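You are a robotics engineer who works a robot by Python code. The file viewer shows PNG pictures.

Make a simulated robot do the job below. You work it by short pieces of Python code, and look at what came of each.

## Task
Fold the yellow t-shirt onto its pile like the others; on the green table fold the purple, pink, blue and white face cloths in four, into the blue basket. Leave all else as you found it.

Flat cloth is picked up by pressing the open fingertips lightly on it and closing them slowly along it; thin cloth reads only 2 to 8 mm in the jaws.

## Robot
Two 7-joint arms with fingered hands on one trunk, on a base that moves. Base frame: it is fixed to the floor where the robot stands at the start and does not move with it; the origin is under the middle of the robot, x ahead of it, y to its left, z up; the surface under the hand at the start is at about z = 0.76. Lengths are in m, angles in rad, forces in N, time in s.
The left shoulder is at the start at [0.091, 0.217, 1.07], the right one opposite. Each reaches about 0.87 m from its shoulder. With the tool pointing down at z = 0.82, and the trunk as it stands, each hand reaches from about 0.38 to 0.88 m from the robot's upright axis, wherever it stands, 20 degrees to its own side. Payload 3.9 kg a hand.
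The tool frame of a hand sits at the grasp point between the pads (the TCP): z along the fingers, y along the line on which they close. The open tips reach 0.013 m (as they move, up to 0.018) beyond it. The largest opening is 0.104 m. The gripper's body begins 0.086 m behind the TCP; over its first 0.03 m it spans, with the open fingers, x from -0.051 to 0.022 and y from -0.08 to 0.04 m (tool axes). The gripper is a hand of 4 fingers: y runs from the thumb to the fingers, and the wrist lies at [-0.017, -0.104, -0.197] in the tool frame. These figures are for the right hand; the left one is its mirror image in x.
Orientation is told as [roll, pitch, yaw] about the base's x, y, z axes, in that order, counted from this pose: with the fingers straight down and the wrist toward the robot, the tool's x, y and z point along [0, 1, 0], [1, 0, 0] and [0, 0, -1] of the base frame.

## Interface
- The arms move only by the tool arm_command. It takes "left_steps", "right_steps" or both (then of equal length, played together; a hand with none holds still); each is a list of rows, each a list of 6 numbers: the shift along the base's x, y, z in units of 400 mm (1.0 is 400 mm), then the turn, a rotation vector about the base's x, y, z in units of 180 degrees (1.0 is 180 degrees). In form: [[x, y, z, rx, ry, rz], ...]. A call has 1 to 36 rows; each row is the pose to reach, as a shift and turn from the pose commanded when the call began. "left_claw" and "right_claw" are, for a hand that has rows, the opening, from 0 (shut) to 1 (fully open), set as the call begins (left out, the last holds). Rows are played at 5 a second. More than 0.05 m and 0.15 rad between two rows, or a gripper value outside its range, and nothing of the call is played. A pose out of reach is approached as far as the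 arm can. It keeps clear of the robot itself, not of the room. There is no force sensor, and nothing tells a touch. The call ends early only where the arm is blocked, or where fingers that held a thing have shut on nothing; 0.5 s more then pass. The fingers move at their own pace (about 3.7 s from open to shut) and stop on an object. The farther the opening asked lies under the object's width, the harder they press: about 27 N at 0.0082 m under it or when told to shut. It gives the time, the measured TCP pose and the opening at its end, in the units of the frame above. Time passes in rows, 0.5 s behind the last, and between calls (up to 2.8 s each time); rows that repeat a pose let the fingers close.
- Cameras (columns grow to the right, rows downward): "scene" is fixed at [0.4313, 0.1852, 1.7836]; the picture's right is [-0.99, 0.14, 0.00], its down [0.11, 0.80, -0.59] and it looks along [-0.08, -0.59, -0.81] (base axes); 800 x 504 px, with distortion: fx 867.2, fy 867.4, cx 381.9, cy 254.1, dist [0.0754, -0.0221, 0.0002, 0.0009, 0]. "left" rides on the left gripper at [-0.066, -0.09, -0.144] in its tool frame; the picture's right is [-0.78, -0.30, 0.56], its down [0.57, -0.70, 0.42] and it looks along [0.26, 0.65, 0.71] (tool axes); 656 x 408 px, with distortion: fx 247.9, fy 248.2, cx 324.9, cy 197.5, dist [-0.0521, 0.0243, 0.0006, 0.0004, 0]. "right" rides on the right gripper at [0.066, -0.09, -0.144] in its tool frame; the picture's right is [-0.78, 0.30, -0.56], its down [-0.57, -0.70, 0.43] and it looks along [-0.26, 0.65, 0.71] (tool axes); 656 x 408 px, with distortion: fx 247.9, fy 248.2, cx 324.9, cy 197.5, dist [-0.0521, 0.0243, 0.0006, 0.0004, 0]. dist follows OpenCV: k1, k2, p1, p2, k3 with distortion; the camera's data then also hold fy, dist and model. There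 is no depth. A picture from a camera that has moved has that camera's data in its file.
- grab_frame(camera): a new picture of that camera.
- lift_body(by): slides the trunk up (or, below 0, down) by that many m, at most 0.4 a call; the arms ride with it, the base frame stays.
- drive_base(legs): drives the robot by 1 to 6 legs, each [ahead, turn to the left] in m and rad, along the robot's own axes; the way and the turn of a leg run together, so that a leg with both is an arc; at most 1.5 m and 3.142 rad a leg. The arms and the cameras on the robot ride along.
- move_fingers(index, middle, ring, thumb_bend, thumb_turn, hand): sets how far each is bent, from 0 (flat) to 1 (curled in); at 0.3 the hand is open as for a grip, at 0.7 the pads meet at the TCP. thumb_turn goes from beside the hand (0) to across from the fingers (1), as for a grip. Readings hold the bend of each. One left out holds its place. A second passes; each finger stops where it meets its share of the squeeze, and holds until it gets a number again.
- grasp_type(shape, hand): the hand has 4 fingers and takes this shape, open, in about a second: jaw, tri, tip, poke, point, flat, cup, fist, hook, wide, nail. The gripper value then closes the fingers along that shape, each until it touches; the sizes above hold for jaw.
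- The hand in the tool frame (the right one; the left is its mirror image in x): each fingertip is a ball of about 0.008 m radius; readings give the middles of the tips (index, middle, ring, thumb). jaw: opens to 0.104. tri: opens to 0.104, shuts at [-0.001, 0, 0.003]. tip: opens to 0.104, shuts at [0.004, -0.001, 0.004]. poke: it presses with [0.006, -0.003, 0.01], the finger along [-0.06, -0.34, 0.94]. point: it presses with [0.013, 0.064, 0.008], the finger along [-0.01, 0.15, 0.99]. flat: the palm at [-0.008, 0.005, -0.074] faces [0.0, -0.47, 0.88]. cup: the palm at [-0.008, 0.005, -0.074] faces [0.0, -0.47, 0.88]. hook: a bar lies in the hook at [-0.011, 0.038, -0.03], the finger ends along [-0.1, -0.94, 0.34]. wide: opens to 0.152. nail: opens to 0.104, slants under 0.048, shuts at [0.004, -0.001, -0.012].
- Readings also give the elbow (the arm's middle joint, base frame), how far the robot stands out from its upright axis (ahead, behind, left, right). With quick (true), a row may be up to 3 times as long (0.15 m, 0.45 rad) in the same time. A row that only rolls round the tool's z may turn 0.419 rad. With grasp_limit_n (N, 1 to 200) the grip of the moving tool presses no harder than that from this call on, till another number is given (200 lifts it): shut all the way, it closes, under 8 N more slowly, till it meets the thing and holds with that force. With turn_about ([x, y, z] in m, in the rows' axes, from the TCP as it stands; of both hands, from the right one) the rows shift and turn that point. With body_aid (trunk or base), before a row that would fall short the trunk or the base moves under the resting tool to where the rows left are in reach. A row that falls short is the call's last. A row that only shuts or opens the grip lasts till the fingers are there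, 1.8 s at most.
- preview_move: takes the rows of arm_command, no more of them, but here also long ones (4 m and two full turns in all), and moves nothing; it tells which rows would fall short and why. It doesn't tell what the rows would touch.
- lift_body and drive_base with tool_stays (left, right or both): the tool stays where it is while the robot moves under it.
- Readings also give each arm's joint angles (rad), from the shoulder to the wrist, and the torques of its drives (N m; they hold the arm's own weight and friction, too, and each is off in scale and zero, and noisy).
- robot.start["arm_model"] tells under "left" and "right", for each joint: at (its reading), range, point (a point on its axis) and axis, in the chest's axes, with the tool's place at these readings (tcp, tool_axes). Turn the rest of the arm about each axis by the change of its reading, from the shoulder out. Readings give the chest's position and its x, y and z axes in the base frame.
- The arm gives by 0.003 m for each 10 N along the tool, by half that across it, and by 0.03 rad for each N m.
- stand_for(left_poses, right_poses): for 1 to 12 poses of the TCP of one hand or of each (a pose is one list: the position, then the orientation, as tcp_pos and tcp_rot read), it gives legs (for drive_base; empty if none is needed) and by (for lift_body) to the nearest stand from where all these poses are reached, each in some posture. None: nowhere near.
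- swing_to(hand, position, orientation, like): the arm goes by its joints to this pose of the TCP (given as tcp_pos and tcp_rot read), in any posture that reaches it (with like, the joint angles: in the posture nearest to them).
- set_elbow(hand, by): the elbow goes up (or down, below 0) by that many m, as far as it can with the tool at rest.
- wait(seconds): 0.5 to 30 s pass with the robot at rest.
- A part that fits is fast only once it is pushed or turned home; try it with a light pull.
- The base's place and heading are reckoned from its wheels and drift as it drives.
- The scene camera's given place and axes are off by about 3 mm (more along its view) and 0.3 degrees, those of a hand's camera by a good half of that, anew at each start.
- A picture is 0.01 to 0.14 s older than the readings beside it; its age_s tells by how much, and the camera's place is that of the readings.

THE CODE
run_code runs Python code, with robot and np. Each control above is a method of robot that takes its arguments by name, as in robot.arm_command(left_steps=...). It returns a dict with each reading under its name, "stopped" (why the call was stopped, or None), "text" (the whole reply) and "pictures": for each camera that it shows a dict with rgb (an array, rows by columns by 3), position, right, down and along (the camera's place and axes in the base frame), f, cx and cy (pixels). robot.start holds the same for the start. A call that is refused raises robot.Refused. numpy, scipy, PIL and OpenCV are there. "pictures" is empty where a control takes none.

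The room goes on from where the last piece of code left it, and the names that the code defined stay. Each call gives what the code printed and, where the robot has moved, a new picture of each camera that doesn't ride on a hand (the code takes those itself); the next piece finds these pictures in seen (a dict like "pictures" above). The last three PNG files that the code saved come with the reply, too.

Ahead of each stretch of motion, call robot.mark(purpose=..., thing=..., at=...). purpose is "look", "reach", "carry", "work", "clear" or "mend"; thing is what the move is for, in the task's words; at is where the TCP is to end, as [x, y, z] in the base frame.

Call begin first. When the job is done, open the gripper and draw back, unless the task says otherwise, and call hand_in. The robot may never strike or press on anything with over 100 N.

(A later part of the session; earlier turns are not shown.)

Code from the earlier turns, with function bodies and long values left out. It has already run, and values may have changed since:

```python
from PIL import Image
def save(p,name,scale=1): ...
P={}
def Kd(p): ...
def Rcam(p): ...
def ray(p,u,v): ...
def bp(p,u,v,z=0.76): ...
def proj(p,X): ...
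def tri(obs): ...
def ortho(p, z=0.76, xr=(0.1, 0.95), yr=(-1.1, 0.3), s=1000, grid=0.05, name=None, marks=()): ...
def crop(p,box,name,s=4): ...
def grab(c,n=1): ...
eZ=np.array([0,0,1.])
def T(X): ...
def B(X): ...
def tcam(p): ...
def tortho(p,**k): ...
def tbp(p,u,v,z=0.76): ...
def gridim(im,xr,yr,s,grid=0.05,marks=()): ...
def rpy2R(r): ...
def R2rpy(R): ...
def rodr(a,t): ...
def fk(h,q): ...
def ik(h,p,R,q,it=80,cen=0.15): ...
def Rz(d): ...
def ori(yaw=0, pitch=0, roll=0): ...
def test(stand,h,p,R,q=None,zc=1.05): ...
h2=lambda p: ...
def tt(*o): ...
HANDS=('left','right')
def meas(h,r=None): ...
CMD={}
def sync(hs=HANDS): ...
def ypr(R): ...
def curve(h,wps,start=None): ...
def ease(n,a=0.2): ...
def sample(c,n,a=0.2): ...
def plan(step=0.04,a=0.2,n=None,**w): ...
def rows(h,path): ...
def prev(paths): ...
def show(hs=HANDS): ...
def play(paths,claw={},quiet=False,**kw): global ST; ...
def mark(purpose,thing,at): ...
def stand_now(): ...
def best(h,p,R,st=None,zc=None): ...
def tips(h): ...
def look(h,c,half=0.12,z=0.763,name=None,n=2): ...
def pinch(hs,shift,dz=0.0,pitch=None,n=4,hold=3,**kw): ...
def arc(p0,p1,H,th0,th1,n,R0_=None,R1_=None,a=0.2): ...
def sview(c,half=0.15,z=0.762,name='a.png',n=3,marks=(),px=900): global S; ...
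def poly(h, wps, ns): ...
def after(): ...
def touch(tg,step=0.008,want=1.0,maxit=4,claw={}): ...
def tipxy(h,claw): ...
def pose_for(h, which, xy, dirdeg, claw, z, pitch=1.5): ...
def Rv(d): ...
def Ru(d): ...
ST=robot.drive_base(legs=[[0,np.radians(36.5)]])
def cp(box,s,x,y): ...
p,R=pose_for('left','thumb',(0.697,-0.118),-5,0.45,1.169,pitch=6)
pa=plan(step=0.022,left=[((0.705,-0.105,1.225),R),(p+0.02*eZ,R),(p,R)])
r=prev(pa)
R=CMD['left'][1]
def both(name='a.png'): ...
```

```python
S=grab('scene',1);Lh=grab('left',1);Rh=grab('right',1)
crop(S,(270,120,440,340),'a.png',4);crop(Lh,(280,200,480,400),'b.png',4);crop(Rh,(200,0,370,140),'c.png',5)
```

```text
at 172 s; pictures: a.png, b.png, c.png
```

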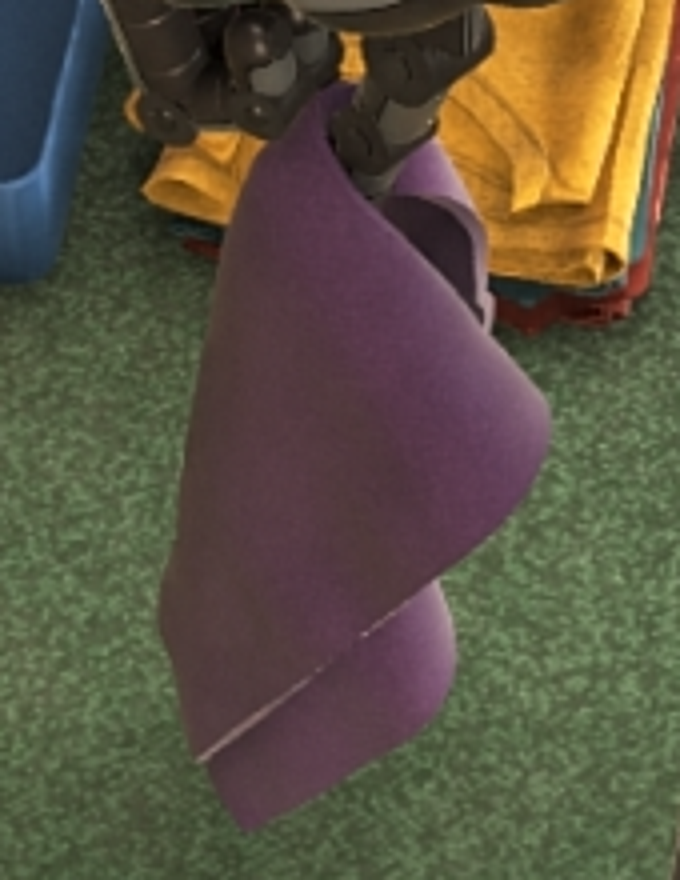

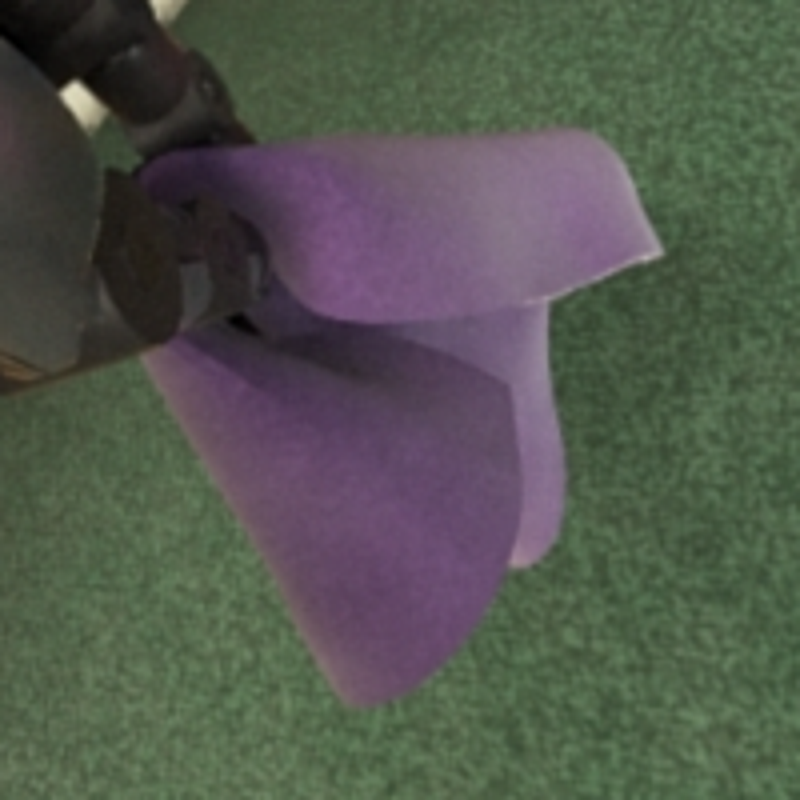

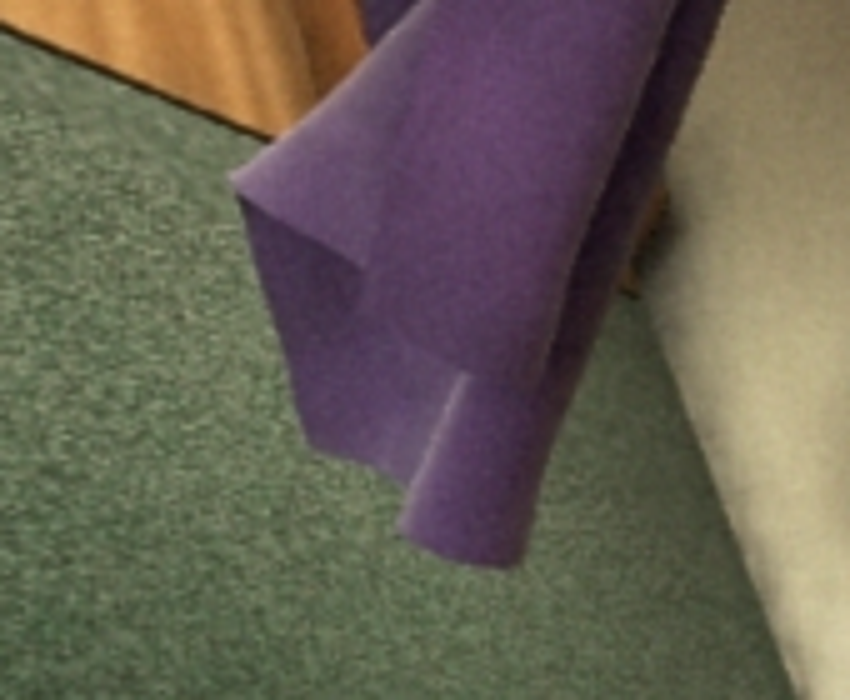

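```python
bs,bl,br=(270,120),(280,200),(200,0)
print('C1',tt((Lh,*cp(bl,4,663,250)),(Rh,*cp(br,5,232,180))))
print('pinch',meas('left')[0])
def rayT(p,u,v,zs):
    return [tuple(tbp(p,u,v,z).round(3)) for z in zs]
print('C2',rayT(S,*cp(bs,4,200,762),[0.95,0.92,0.89]))
print('C3',rayT(S,*cp(bs,4,248,832),[0.92,0.89,0.86]))
print('R low',rayT(Rh,*cp(br,5,310,445),[0.92,0.89,0.86]),rayT(Rh,*cp(br,5,520,565),[0.92,0.89,0.86]),rayT(Rh,*cp(br,5,400,525),[0.92,0.89,0.86]))
print('low fold',tt((S,*cp(bs,4,450,690)),(Lh,*cp(bl,4,535,568)),(Rh,*cp(br,5,310,445))))
print('mid fold',tt((S,*cp(bs,4,548,425)),(Lh,*cp(bl,4,365,708))))
```

```text
C1 (array([ 0.4202, -0.3333,  1.0239]), array([0.0146, 0.0146]))
pinch [ 0.4708 -0.2892  1.1499]
C2 [(np.float64(0.502), np.float64(-0.236), np.float64(0.95)), (np.float64(0.507), np.float64(-0.255), np.float64(0.92)), (np.float64(0.511), np.float64(-0.274), np.float64(0.89))]
C3 [(np.float64(0.489), np.float64(-0.233), np.float64(0.92)), (np.float64(0.493), np.float64(-0.251), np.float64(0.89)), (np.float64(0.497), np.float64(-0.269), np.float64(0.86))]
R low [(np.float64(0.473), np.float64(-0.284), np.float64(0.92)), (np.float64(0.492), np.float64(-0.248), np.float64(0.89)), (np.float64(0.511), np.float64(-0.212), np.float64(0.86))] [(np.float64(0.542), np.float64(-0.314), np.float64(0.92)), (np.float64(0.569), np.float64(-0.282), np.float64(0.89)), (np.float64(0.596), np.float64(-0.25), np.float64(0.86))] [(np.float64(0.498), np.float64(-0.309), np.float64(0.92)), (np.float64(0.52), np.float64(-0.276), np.float64(0.89)), (np.float64(0.542), np.float64(-0.243), np.float64(0.86))]
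low fold (array([ 0.4476, -0.2674,  0.9325]), array([0.0168, 0.0317, 0.0322]))
mid fold (array([ 0.4069, -0.239 ,  1.1154]), array([0.0006, 0.0006]))
at 172 s; pictures: none, as the robot has not moved
```

```python
pa=plan(step=0.028,left=[((0.37,-0.30,1.06),ori(-15,0)),((0.37,-0.30,1.0),ori(-10,0)),((0.48,-0.30,0.90),ori(-5,0)),((0.60,-0.30,0.80),ori(0,0))])
r=prev(pa)
if 'every row' in r['text']:
    mark('carry','purple face cloth',(0.60,-0.30,0.80))
    play(pa)
    both(); sview((0.48,-0.30),0.22,z=0.765,name='b.png',n=1)
```

```text
preview 23 rows: every row is in reach
left fingertips at the last pose, as now bent (base frame): [[0.51, -0.447, 0.795], [0.508, -0.428, 0.857], [0.51, -0.409, 0.865], [0.495, -0.436, 0.797]]
left p [ 0.6004 -0.2994  0.8003] err [0.4 0.6 0.3] ypr [-0.2 -0.3  0.1] gap 0.0 bend [0.69, 1.0, 1.0, 0.7, 1.0] 
    q [ 0.98  0.26 -1.46  1.09  0.4  -0.96  1.48] tau [12.1  0.4  4.9  1.2 -1.9  0.2  0.1] elb [ 0.29 -0.03  1.12]
t 177.7 chest z 1.2704 stopped None
at 178 s; pictures: scene, a.png, b.png
```

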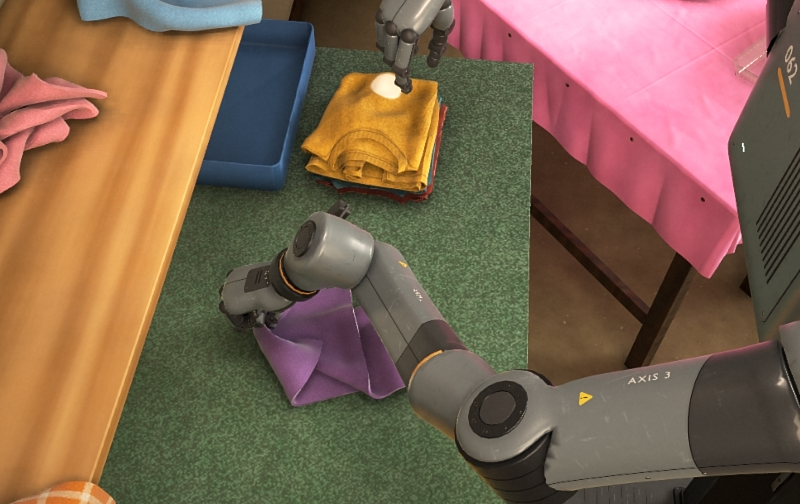

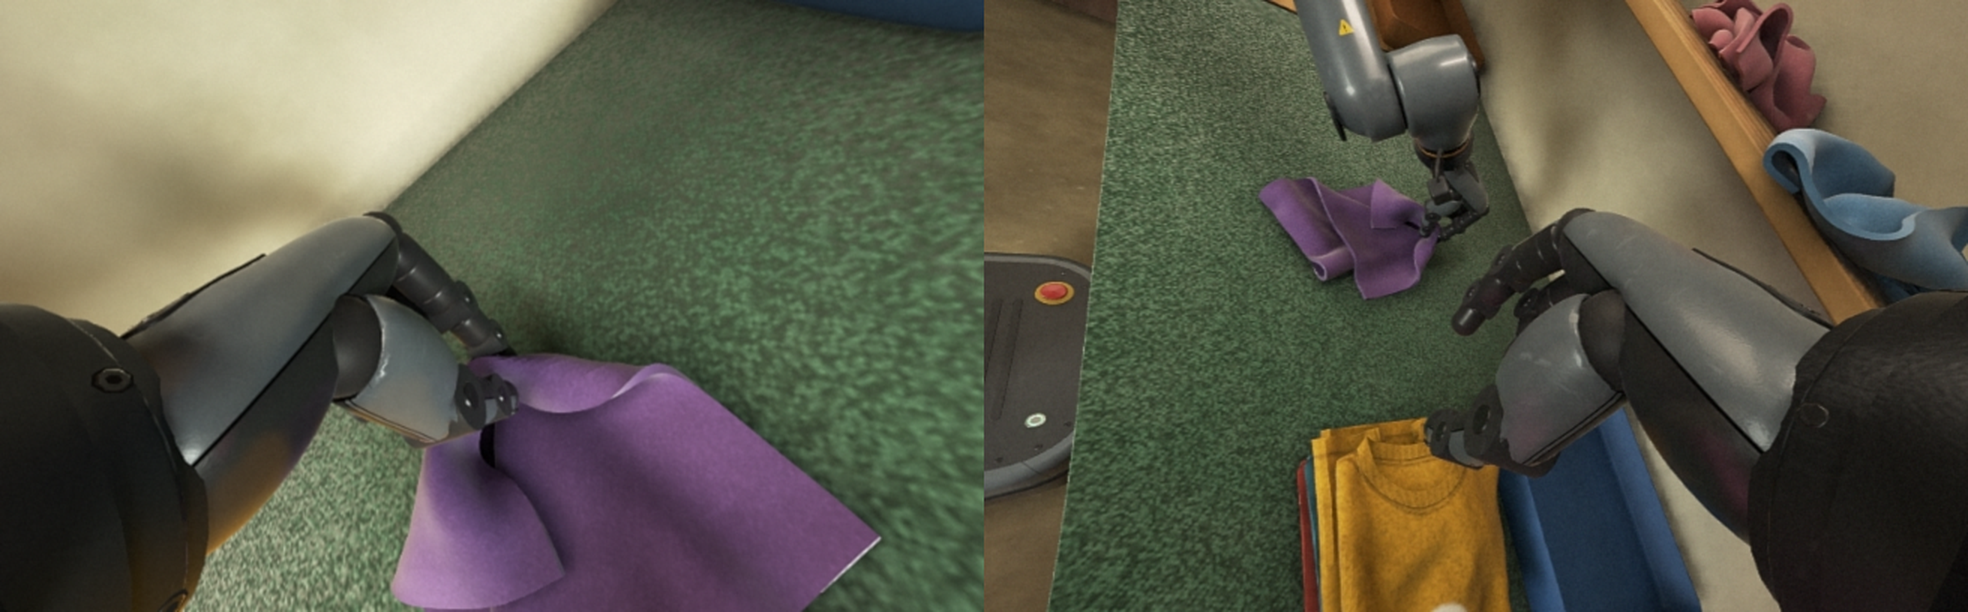

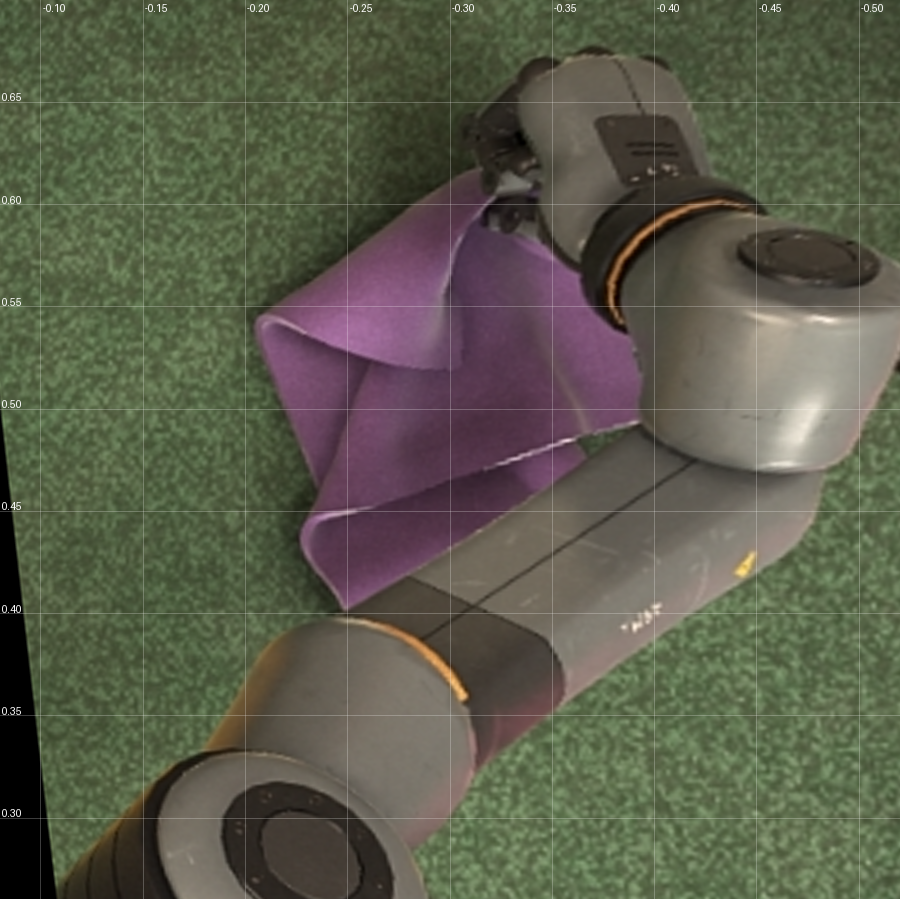

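```python
mark('clear','purple face cloth',(0.58,-0.17,0.89))
play({'left':poly('left',[((0.605,-0.30,0.788),),((0.625,-0.30,0.79),)],[2,4])},claw=dict(left=0.45),quiet=True)
play(plan(step=0.03,left=[((0.63,-0.29,0.835),ori(0,0)),((0.58,-0.15,0.88),ori(-20,0))]))
both(); sview((0.48,-0.30),0.22,z=0.765,name='b.png',n=1)
```

```text
left p [ 0.5803 -0.1487  0.8799] err [ 0.3  1.3 -0.1] ypr [-19.8  -0.1   0. ] gap 0.0473 bend [0.52, 0.93, 0.95, 0.52, 1.0] 
    q [ 0.95  0.91 -1.4   1.71  0.59 -0.76  1.06] tau [11.4  3.9  5.6  1.  -1.4  0.5 -0. ] elb [0.26 0.15 1.18]
t 181.7 chest z 1.2708 stopped None
at 182 s; pictures: scene, a.png, b.png
```

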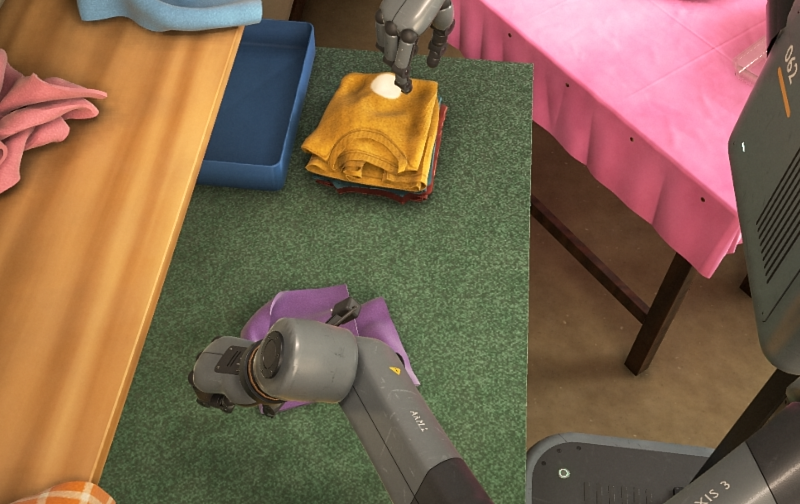

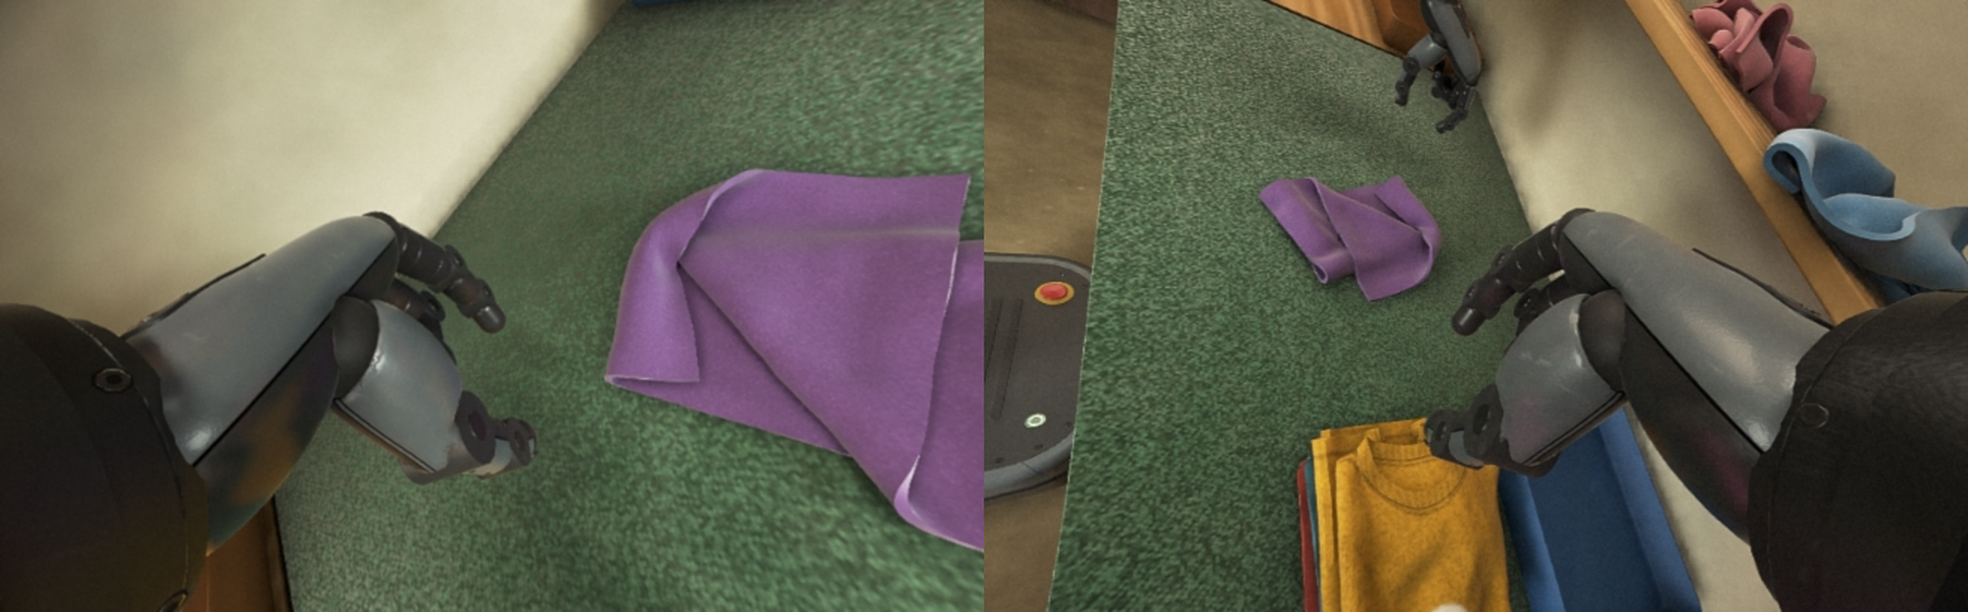

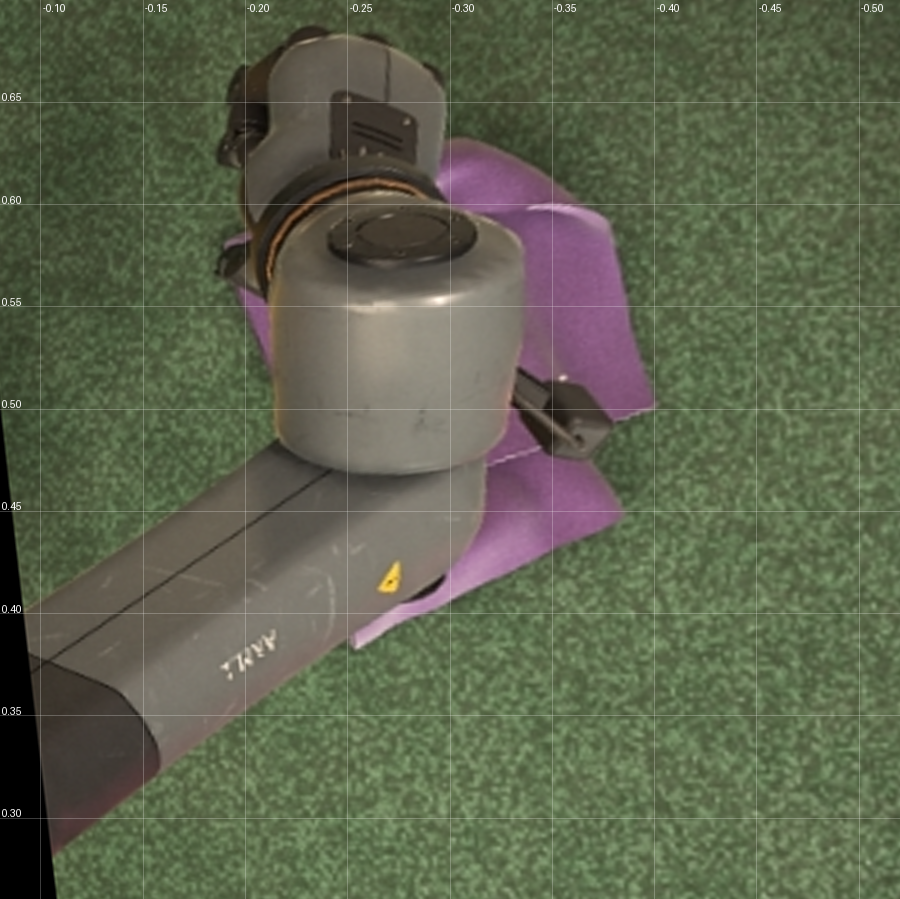

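```python
Lh=grab('left',3);Rh=grab('right',3)
tortho(Lh,z=0.768,xr=(0.38,0.68),yr=(-0.44,-0.14),s=3000,grid=0.02,name='a.png')
crop(Rh,(170,105,320,210),'b.png',8);crop(Lh,(390,100,656,380),'c.png',4)
```

```text
at 182 s; pictures: a.png, b.png, c.png
```

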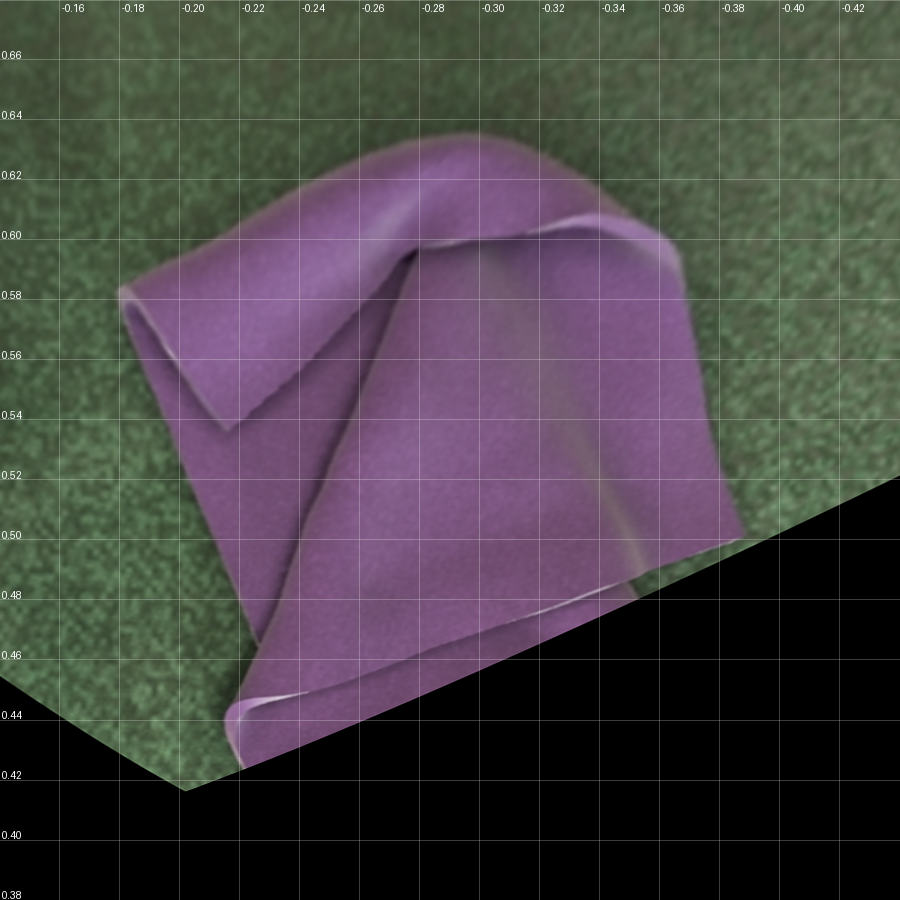

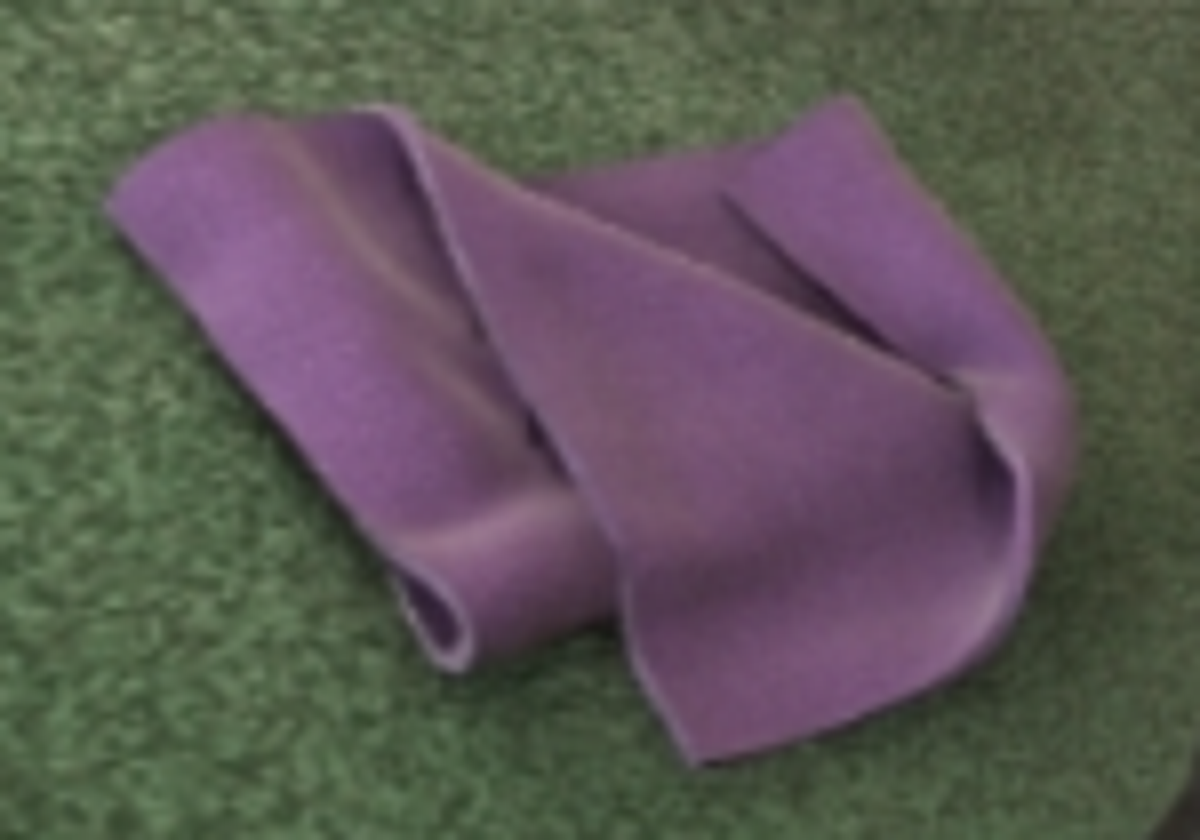

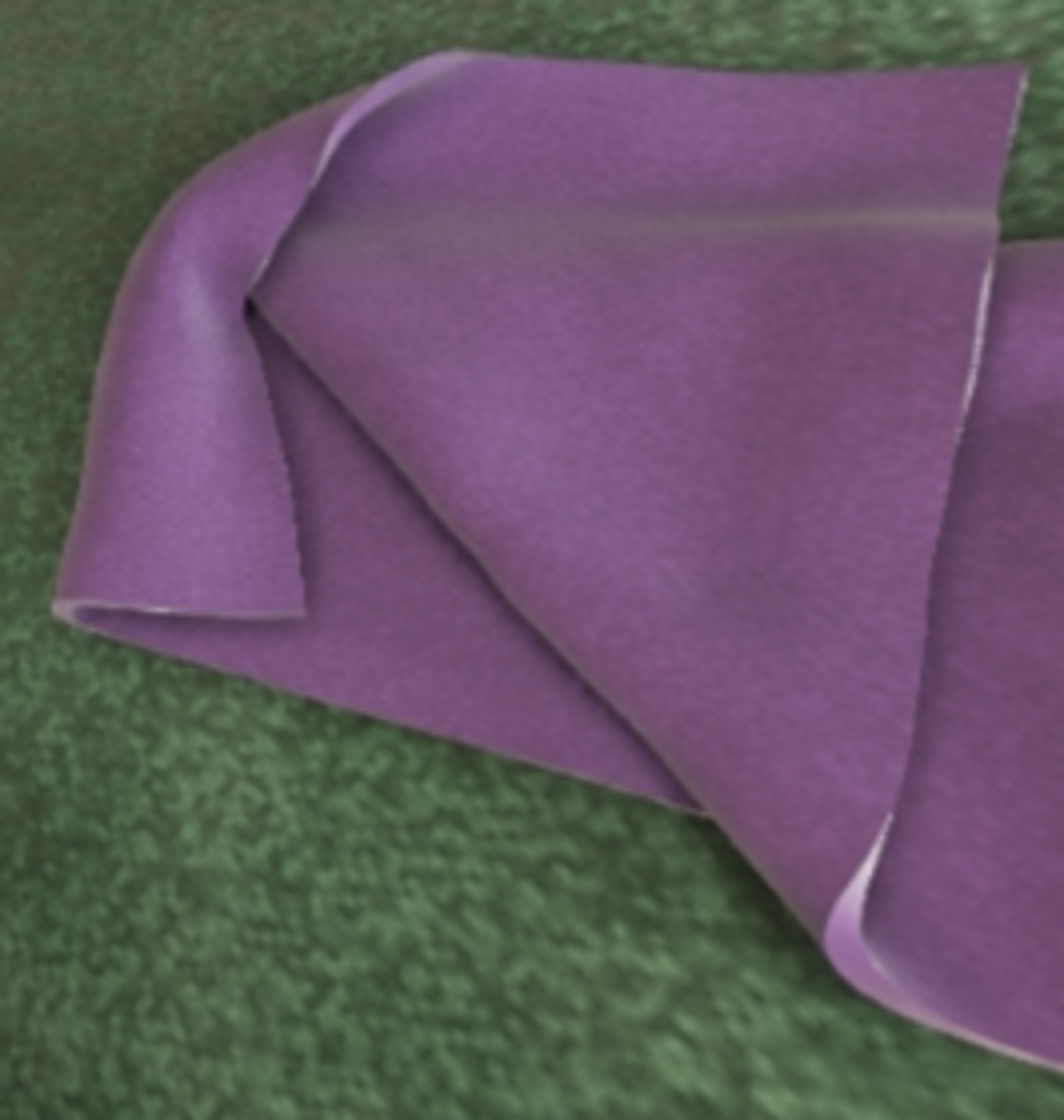

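```python
bl,br=(390,100),(170,105)
print('C2',tt((Lh,*cp(bl,4,304,615)),(Rh,*cp(br,8,722,192))))
print('C1',tt((Lh,*cp(bl,4,1027,66)),(Rh,*cp(br,8,697,763))))
print('fold',tt((Lh,*cp(bl,4,56,606)),(Rh,*cp(br,8,850,95))))
print('kink',tt((Lh,*cp(bl,4,247,295)),(Rh,*cp(br,8,965,385))))
print('loop',tt((Lh,*cp(bl,4,832,925)),(Rh,*cp(br,8,392,108))))
for z in (0.76,0.765,0.77): print(z,tbp(Rh,*cp(br,8,697,763),z),tbp(Lh,*cp(bl,4,1027,66),z),tbp(S,350.5,284.5,z))
```

```text
C2 (array([ 0.5433, -0.2188,  0.7551]), array([0.0038, 0.0038]))
C1 (array([ 0.5038, -0.3981,  0.7566]), array([0.0017, 0.0017]))
fold (array([ 0.5884, -0.1819,  0.7646]), array([0.0032, 0.0032]))
kink (array([ 0.6034, -0.2831,  0.7624]), array([0.0032, 0.0032]))
loop (array([ 0.4493, -0.2221,  0.7716]), array([0.003, 0.003]))
0.76 [ 0.504  -0.3998  0.76  ] [ 0.5018 -0.3944  0.76  ] [ 0.4944 -0.4035  0.76  ]
0.765 [ 0.5017 -0.4021  0.765 ] [ 0.5012 -0.3904  0.765 ] [ 0.4938 -0.4001  0.765 ]
0.77 [ 0.4994 -0.4043  0.77  ] [ 0.5007 -0.3863  0.77  ] [ 0.4932 -0.3968  0.77  ]
at 182 s; pictures: none, as the robot has not moved
```

```python
pR,RR=pose_for('right','thumb',(0.509,-0.396),35,0.38,0.80,pitch=1)
pL,RL=pose_for('left','thumb',(0.550,-0.217),-38,0.38,0.80,pitch=1)
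pa=plan(right=[((0.48,-0.45,0.90),ori(35,1)),(pR,RR)],left=[((0.575,-0.21,0.84),RL),(pL,RL)])
r=prev(pa)
if 'every row' in r['text']:
    mark('reach','purple face cloth',pR)
    play(pa,claw=dict(left=0.38,right=0.38)); print(tips('left'),tips('right'))
    look('left',(0.57,-0.25),0.08,z=0.767);look('right',(0.52,-0.37),0.08,z=0.761)
```

```text
preview 10 rows: every row is in reach
left fingertips at the last pose, as now bent (base frame): [[0.515, -0.393, 0.796], [0.503, -0.354, 0.845], [0.514, -0.338, 0.854], [0.475, -0.343, 0.796]]
right fingertips at the last pose, as now bent (base frame): [[0.447, -0.491, 0.796], [0.421, -0.516, 0.845], [0.42, -0.536, 0.853], [0.394, -0.51, 0.796]]
right p [ 0.5354 -0.3831  0.7996] err [ 1.4  1.1 -0.4] ypr [25.2  1.1  0.1] gap 0.0394 bend [0.55, 0.93, 0.95, 0.55, 1.0] 
    q [ 0.67  0.9  -1.31  1.66  0.39 -0.6   0.96] tau [14.4  3.5  9.7  2.3 -0.7  0.6 -0.1] elb [ 0.21 -0.66  1.13]
left p [ 0.5752 -0.229   0.8002] err [0.8 1.1 0.2] ypr [-28.2   0.8  -0.3] gap 0.0401 bend [0.56, 0.93, 0.95, 0.55, 1.0] 
    q [ 0.9   0.62 -1.47  1.41  0.47 -0.62  1.03] tau [11.2  2.1  5.6  1.4 -1.4  0.7  0. ] elb [0.27 0.08 1.13]
t 184.1 chest z 1.271 stopped None
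[[ 0.5943 -0.2492  0.7961]
 [ 0.5766 -0.2175  0.8461]
 [ 0.5827 -0.1984  0.8543]
 [ 0.5509 -0.2156  0.7968]] [[ 0.5555 -0.3646  0.7962]
 [ 0.5369 -0.3948  0.8451]
 [ 0.5413 -0.414   0.8528]
 [ 0.5103 -0.3953  0.7957]]
at 184 s; pictures: scene, left.png, right.png
```

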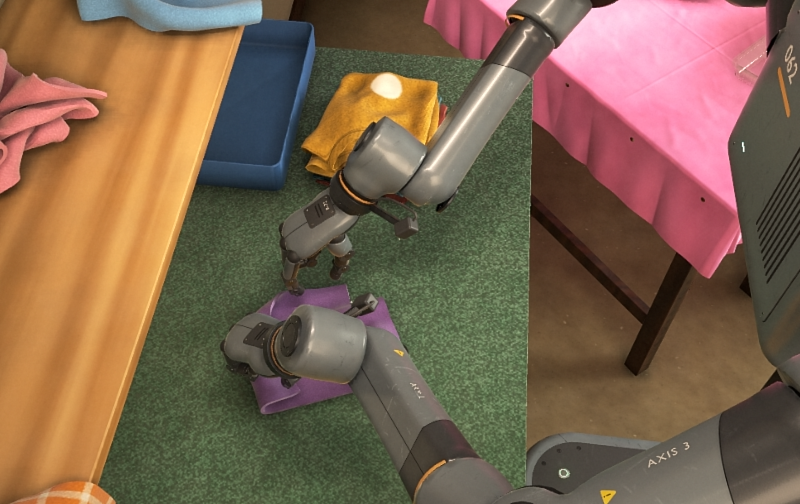

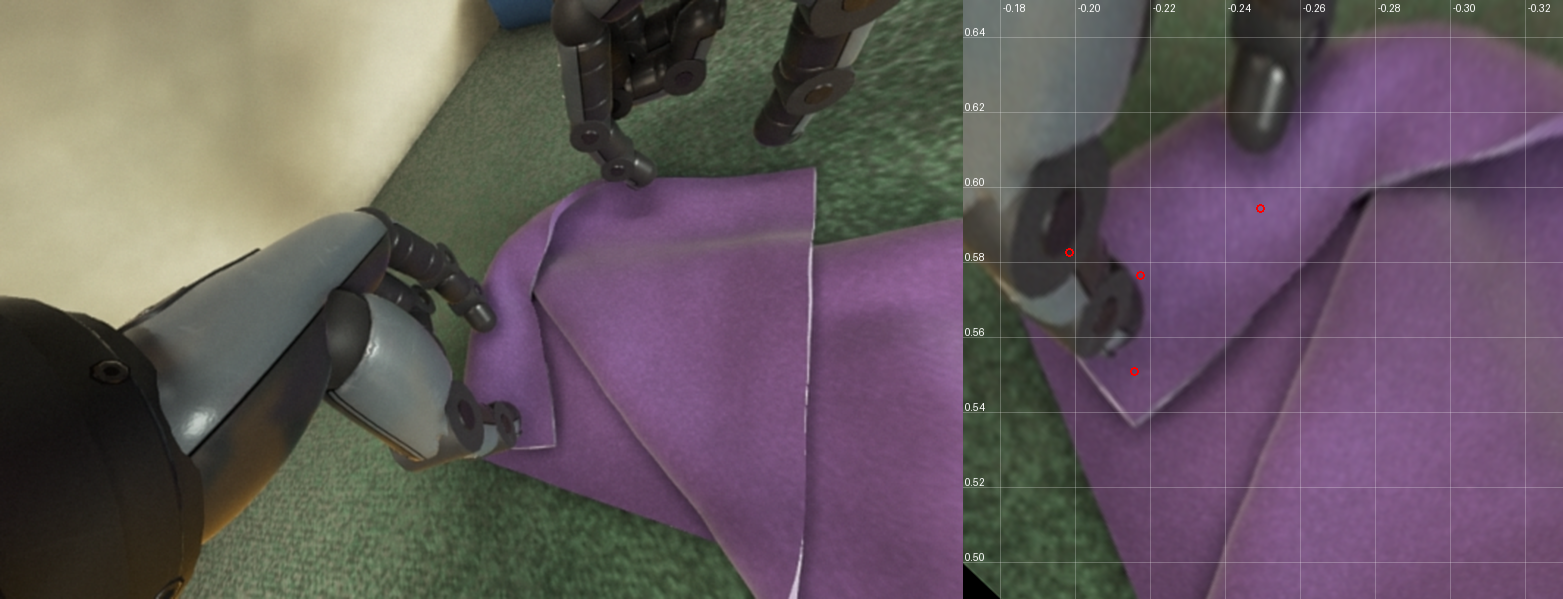

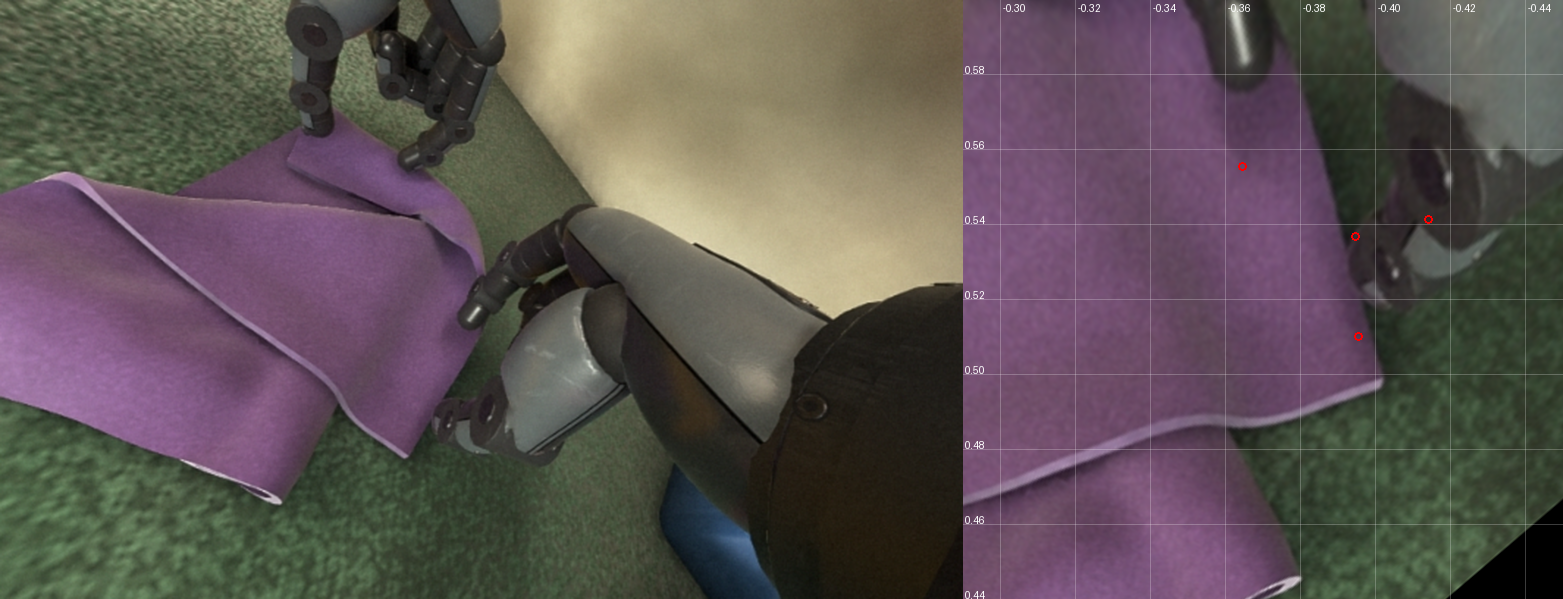

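```python
def xyz(h,dv,du,z): return (CMD[h][0]*[1,1,0]+[dv,du,z],CMD[h][1])
touch(dict(left=xyz('left',-0.003,-0.001,0.7755),right=xyz('right',-0.004,0.003,0.7705)),want=1.2,step=0.01)
pinch(HANDS,dict(left=0.008,right=0.010),dz=-0.0008,n=6,hold=3,grasp_limit_n=8)
print(ST['left_fingertips'],ST['right_fingertips'])
both()
```

```text
z {'left': (np.float64(0.7755), np.float64(1.5)), 'right': (np.float64(0.7705), np.float64(2.0))}
left p [ 0.5719 -0.2299  0.777 ] err [0.4 1.2 1.5] ypr [-28.1   0.9  -0.2] gap 0.0403 bend [0.56, 0.93, 0.95, 0.55, 1.0] 
    q [ 0.87  0.57 -1.47  1.34  0.43 -0.58  1.03] tau [10.2  1.8  4.   1.2 -0.6  0.7  0. ] elb [0.27 0.07 1.12]
right p [ 0.532  -0.381   0.7725] err [1.9 0.2 2. ] ypr [25.2  1.2  0. ] gap 0.0396 bend [0.56, 0.93, 0.95, 0.54, 1.0] 
    q [ 0.63  0.84 -1.31  1.58  0.33 -0.56  0.96] tau [13.   3.1  7.1  2.7 -0.3  0.4 -0.1] elb [ 0.2  -0.65  1.11]
t 185.4 chest z 1.2711 stopped None
left p [ 0.5776 -0.2338  0.7767] err [-0.9  1.1  2. ] ypr [-28.1   0.8  -0.3] gap 0.0012 bend [0.72, 0.95, 0.97, 0.62, 1.0] 
    q [ 0.88  0.55 -1.48  1.3   0.46 -0.57  1.02] tau [11.3  1.5  4.6  1.  -0.9  0.4  0. ] elb [0.27 0.06 1.12]
right p [ 0.5391 -0.3764  0.7715] err [-0.1  0.6  1.8] ypr [25.   1.   0.1] gap 0.0086 bend [0.73, 0.96, 0.99, 0.6, 1.0] 
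    q [ 0.65  0.81 -1.31  1.54  0.36 -0.56  0.95] tau [14.4  3.2  8.3  2.  -0.5  0.7 -0.1] elb [ 0.21 -0.65  1.11]
t 187.8 chest z 1.2711 stopped None
[[-0.0056, -0.0031, 0.0019], [0.0108, -0.0028, -0.0495], [0.0307, -0.0072, -0.0581], [-0.0001, -0.0207, 0.0034]] [[0.006, -0.0039, 0.0007], [-0.0116, -0.0028, -0.051], [-0.0299, -0.0073, -0.059], [0.0004, -0.0234, 0.0023]]
at 188 s; pictures: scene, a.png
```

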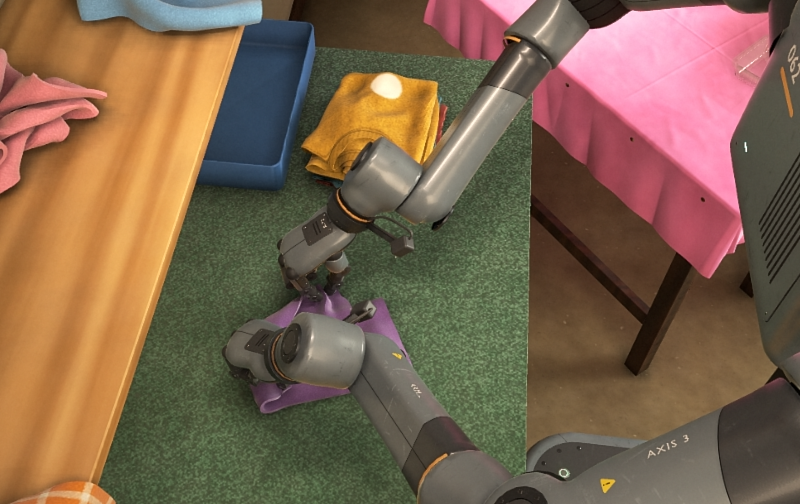

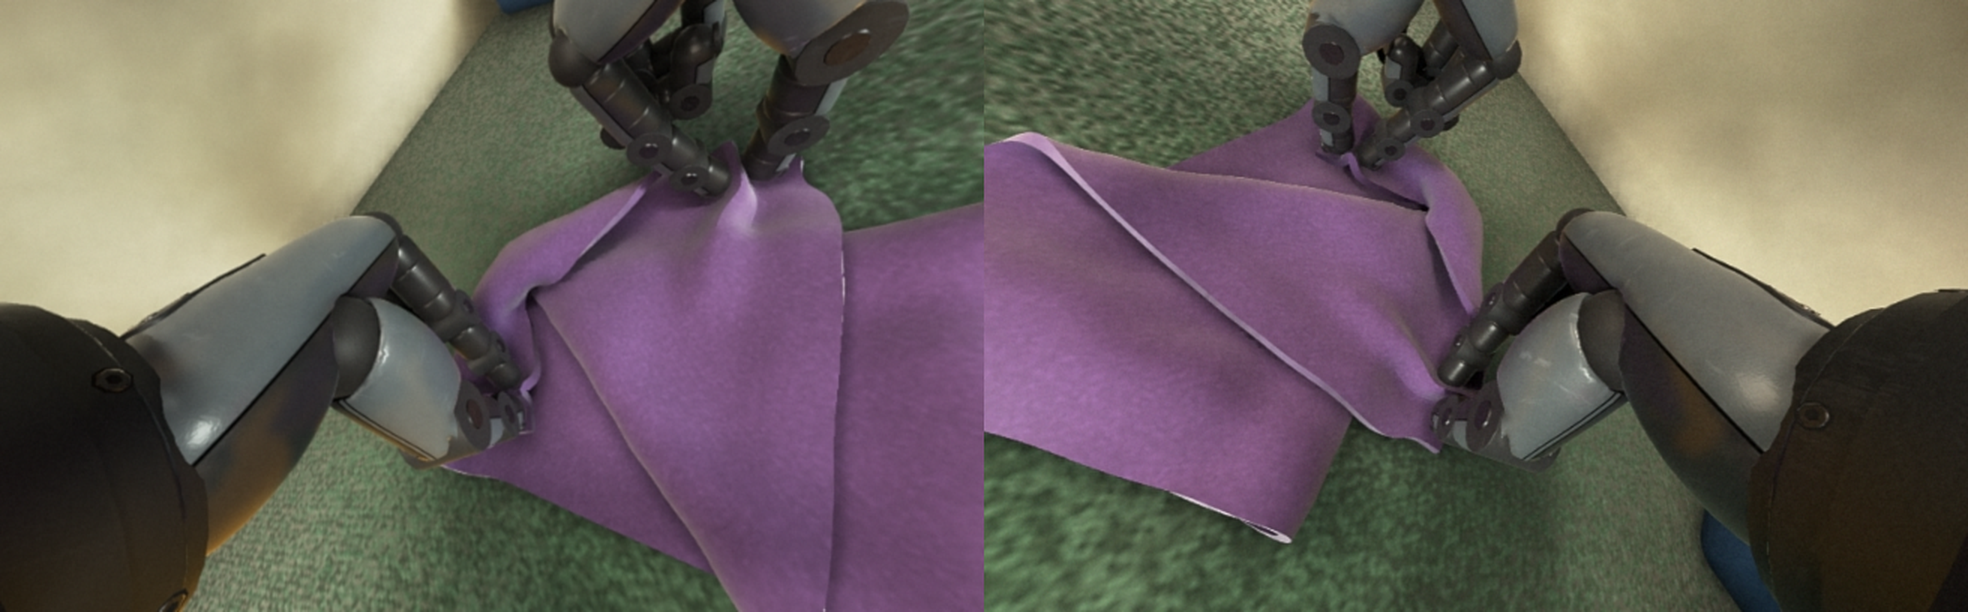

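```python
def up(hs,dz,n=3):
    return {h:[(CMD[h][0]+dz*eZ*min(1,(i+1)/max(1,n-1)),CMD[h][1]) for i in range(n)] for h in hs}
mark('work','purple face cloth',(0.42,-0.41,1.07))
play(up(HANDS,0.004),quiet=True); print(ST['left_fingertips'],ST['right_fingertips'])
pa=plan(step=0.028,left=[((0.572,-0.228,0.82),ori(-35,0)),((0.49,-0.205,0.94),ori(-60,0)),((0.42,-0.20,1.07),ori(-70,0))],right=[((0.535,-0.378,0.815),ori(35,0)),((0.48,-0.395,0.935),ori(60,0)),((0.42,-0.40,1.067),ori(65,0))])
r=prev(pa)
if 'every row' in r['text']:
    play(pa); print(ST['left_fingertips'],ST['right_fingertips'])
    both()
```

```text
[[-0.0064, -0.0022, 0.0021], [0.0105, -0.0022, -0.0566], [0.0301, -0.0051, -0.0641], [0.0009, -0.018, 0.0025]] [[0.0068, -0.0042, 0.002], [-0.0117, -0.0024, -0.057], [-0.0305, -0.0051, -0.0636], [-0.0007, -0.0204, 0.0026]]
preview 15 rows: every row is in reach
left fingertips at the last pose, as now bent (base frame): [[0.35, -0.296, 1.068], [0.368, -0.295, 1.127], [0.387, -0.29, 1.134], [0.357, -0.279, 1.067]]
right fingertips at the last pose, as now bent (base frame): [[0.301, -0.491, 1.065], [0.315, -0.5, 1.124], [0.328, -0.514, 1.131], [0.295, -0.508, 1.064]]
!! clock: 192.2
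left_tcp_pos: [0.3571, -0.2973, 1.0702]
left_tcp_rot: [-0.004, 0.0, -1.47]
left_finger_gap: 0.0
left_shape: tip
left_bend: [0.7, 0.93, 0.95, 0.7, 1.0]
left_fingertips: [[-0.0066, 0.0013, 0.003], [0.0111, -0.0032, -0.0462], [0.0306, -0.0073, -0.0546], [0.0005, -0.0103, 0.0037]]
left_joint angles: [1.546, 1.37, -1.557, 2.361, 1.58, -0.641, 0.106]
left_joint torques: [9.89, 2.37, 6.08, -0.74, -0.99, 0.83, 0.05]
left_elbow: [0.2619, 0.1339, 1.357]
right_tcp_pos: [0.3079, -0.4915, 1.0662]
right_tcp_rot: [0.002, 0.0, 0.879]
right_finger_gap: 0.001
right_shape: tip
right_bend: [0.72, 1.0, 1.0, 0.61, 1.0]
right_fingertips: [[0.0061, -0.0036, 0.002], [-0.0117, -0.0024, -0.057], [-0.0305, -0.0051, -0.0636], [0.0, -0.0203, 0.0035]]
right_joint angles: [1.419, 1.635, -1.475, 2.395, 1.761, -0.66, -0.161]
right_joint torques: [12.17, 2.53, 9.68, -1.86, -0.5, 0.79, -0.07]
right_elbow: [-0.043, -0.7481, 1.3568]
left joints allow a turn about the tool's z of: [3.316, -2.443]
right joints allow a turn about the tool's z of: [0.349, -3.316]
trunk travel left (down, up): [-0.723, 0.217]
robot x, y, heading: [-0.096, -0.235, -0.257]
stands out: [0.52, 0.24, 0.52, 0.56]
chest position: [-0.0989, -0.2332, 1.2704]
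chest axes: [[0.967, -0.2546, -0.0002], [0.2546, 0.967, 0.0], [0.0002, -0.0001, 1.0]]
stopped in row 15 (left hand): the held thing left the tool; the commanded pose is now the measured one
left p [ 0.42   -0.1988  1.0702] err [-0.   1.2  0.2] ypr [-69.8  -0.   -0.2] gap 0.0 bend [0.7, 0.93, 0.95, 0.7, 1.0] 
    q [ 1.55  1.37 -1.56  2.36  1.58 -0.64  0.11] tau [ 9.9  2.4  6.1 -0.7 -1.   0.8  0. ] elb [0.22 0.2  1.36]
right p [ 0.4208 -0.3991  1.0662] err [ 0.8  0.9 -0.8] ypr [64.8 -0.   0.1] gap 0.001 bend [0.72, 1.0, 1.0, 0.61, 1.0] 
    q [ 1.42  1.64 -1.48  2.4   1.76 -0.66 -0.16] tau [12.2  2.5  9.7 -1.9 -0.5  0.8 -0.1] elb [ 0.15 -0.74  1.36]
t 192.2 chest z 1.2704 stopped stopped in row 15 (left hand): the held thing left the tool; the commanded pose is now the measured one
Traceback (most recent call last):
  File "code67", line 9, in <module>
    play(pa); print(ST['left_fingertips'],ST['right_fingertips'])
    ~~~~^^^^
  File "code11", line 56, in play
    print('!!',r['text']); show(list(paths)); sync(list(paths)); raise RuntimeError('move fell short')
                                                                 ^^^^^^^^^^^^^^^^^^^^^^^^^^^^^^^^^^^^^
RuntimeError: move fell short
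at 192 s; pictures: scene
```

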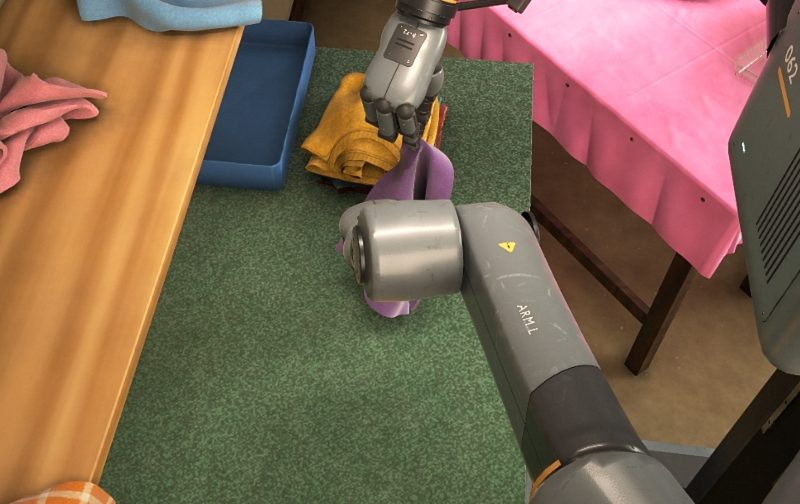

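```python
ST2=robot.wait(seconds=1.0)
S=grab('scene',1);Lh=grab('left',1);Rh=grab('right',1)
save(Lh,'left.png',2);save(Rh,'right.png',2)
```

```text
at 197 s; pictures: scene, left.png, right.png
```

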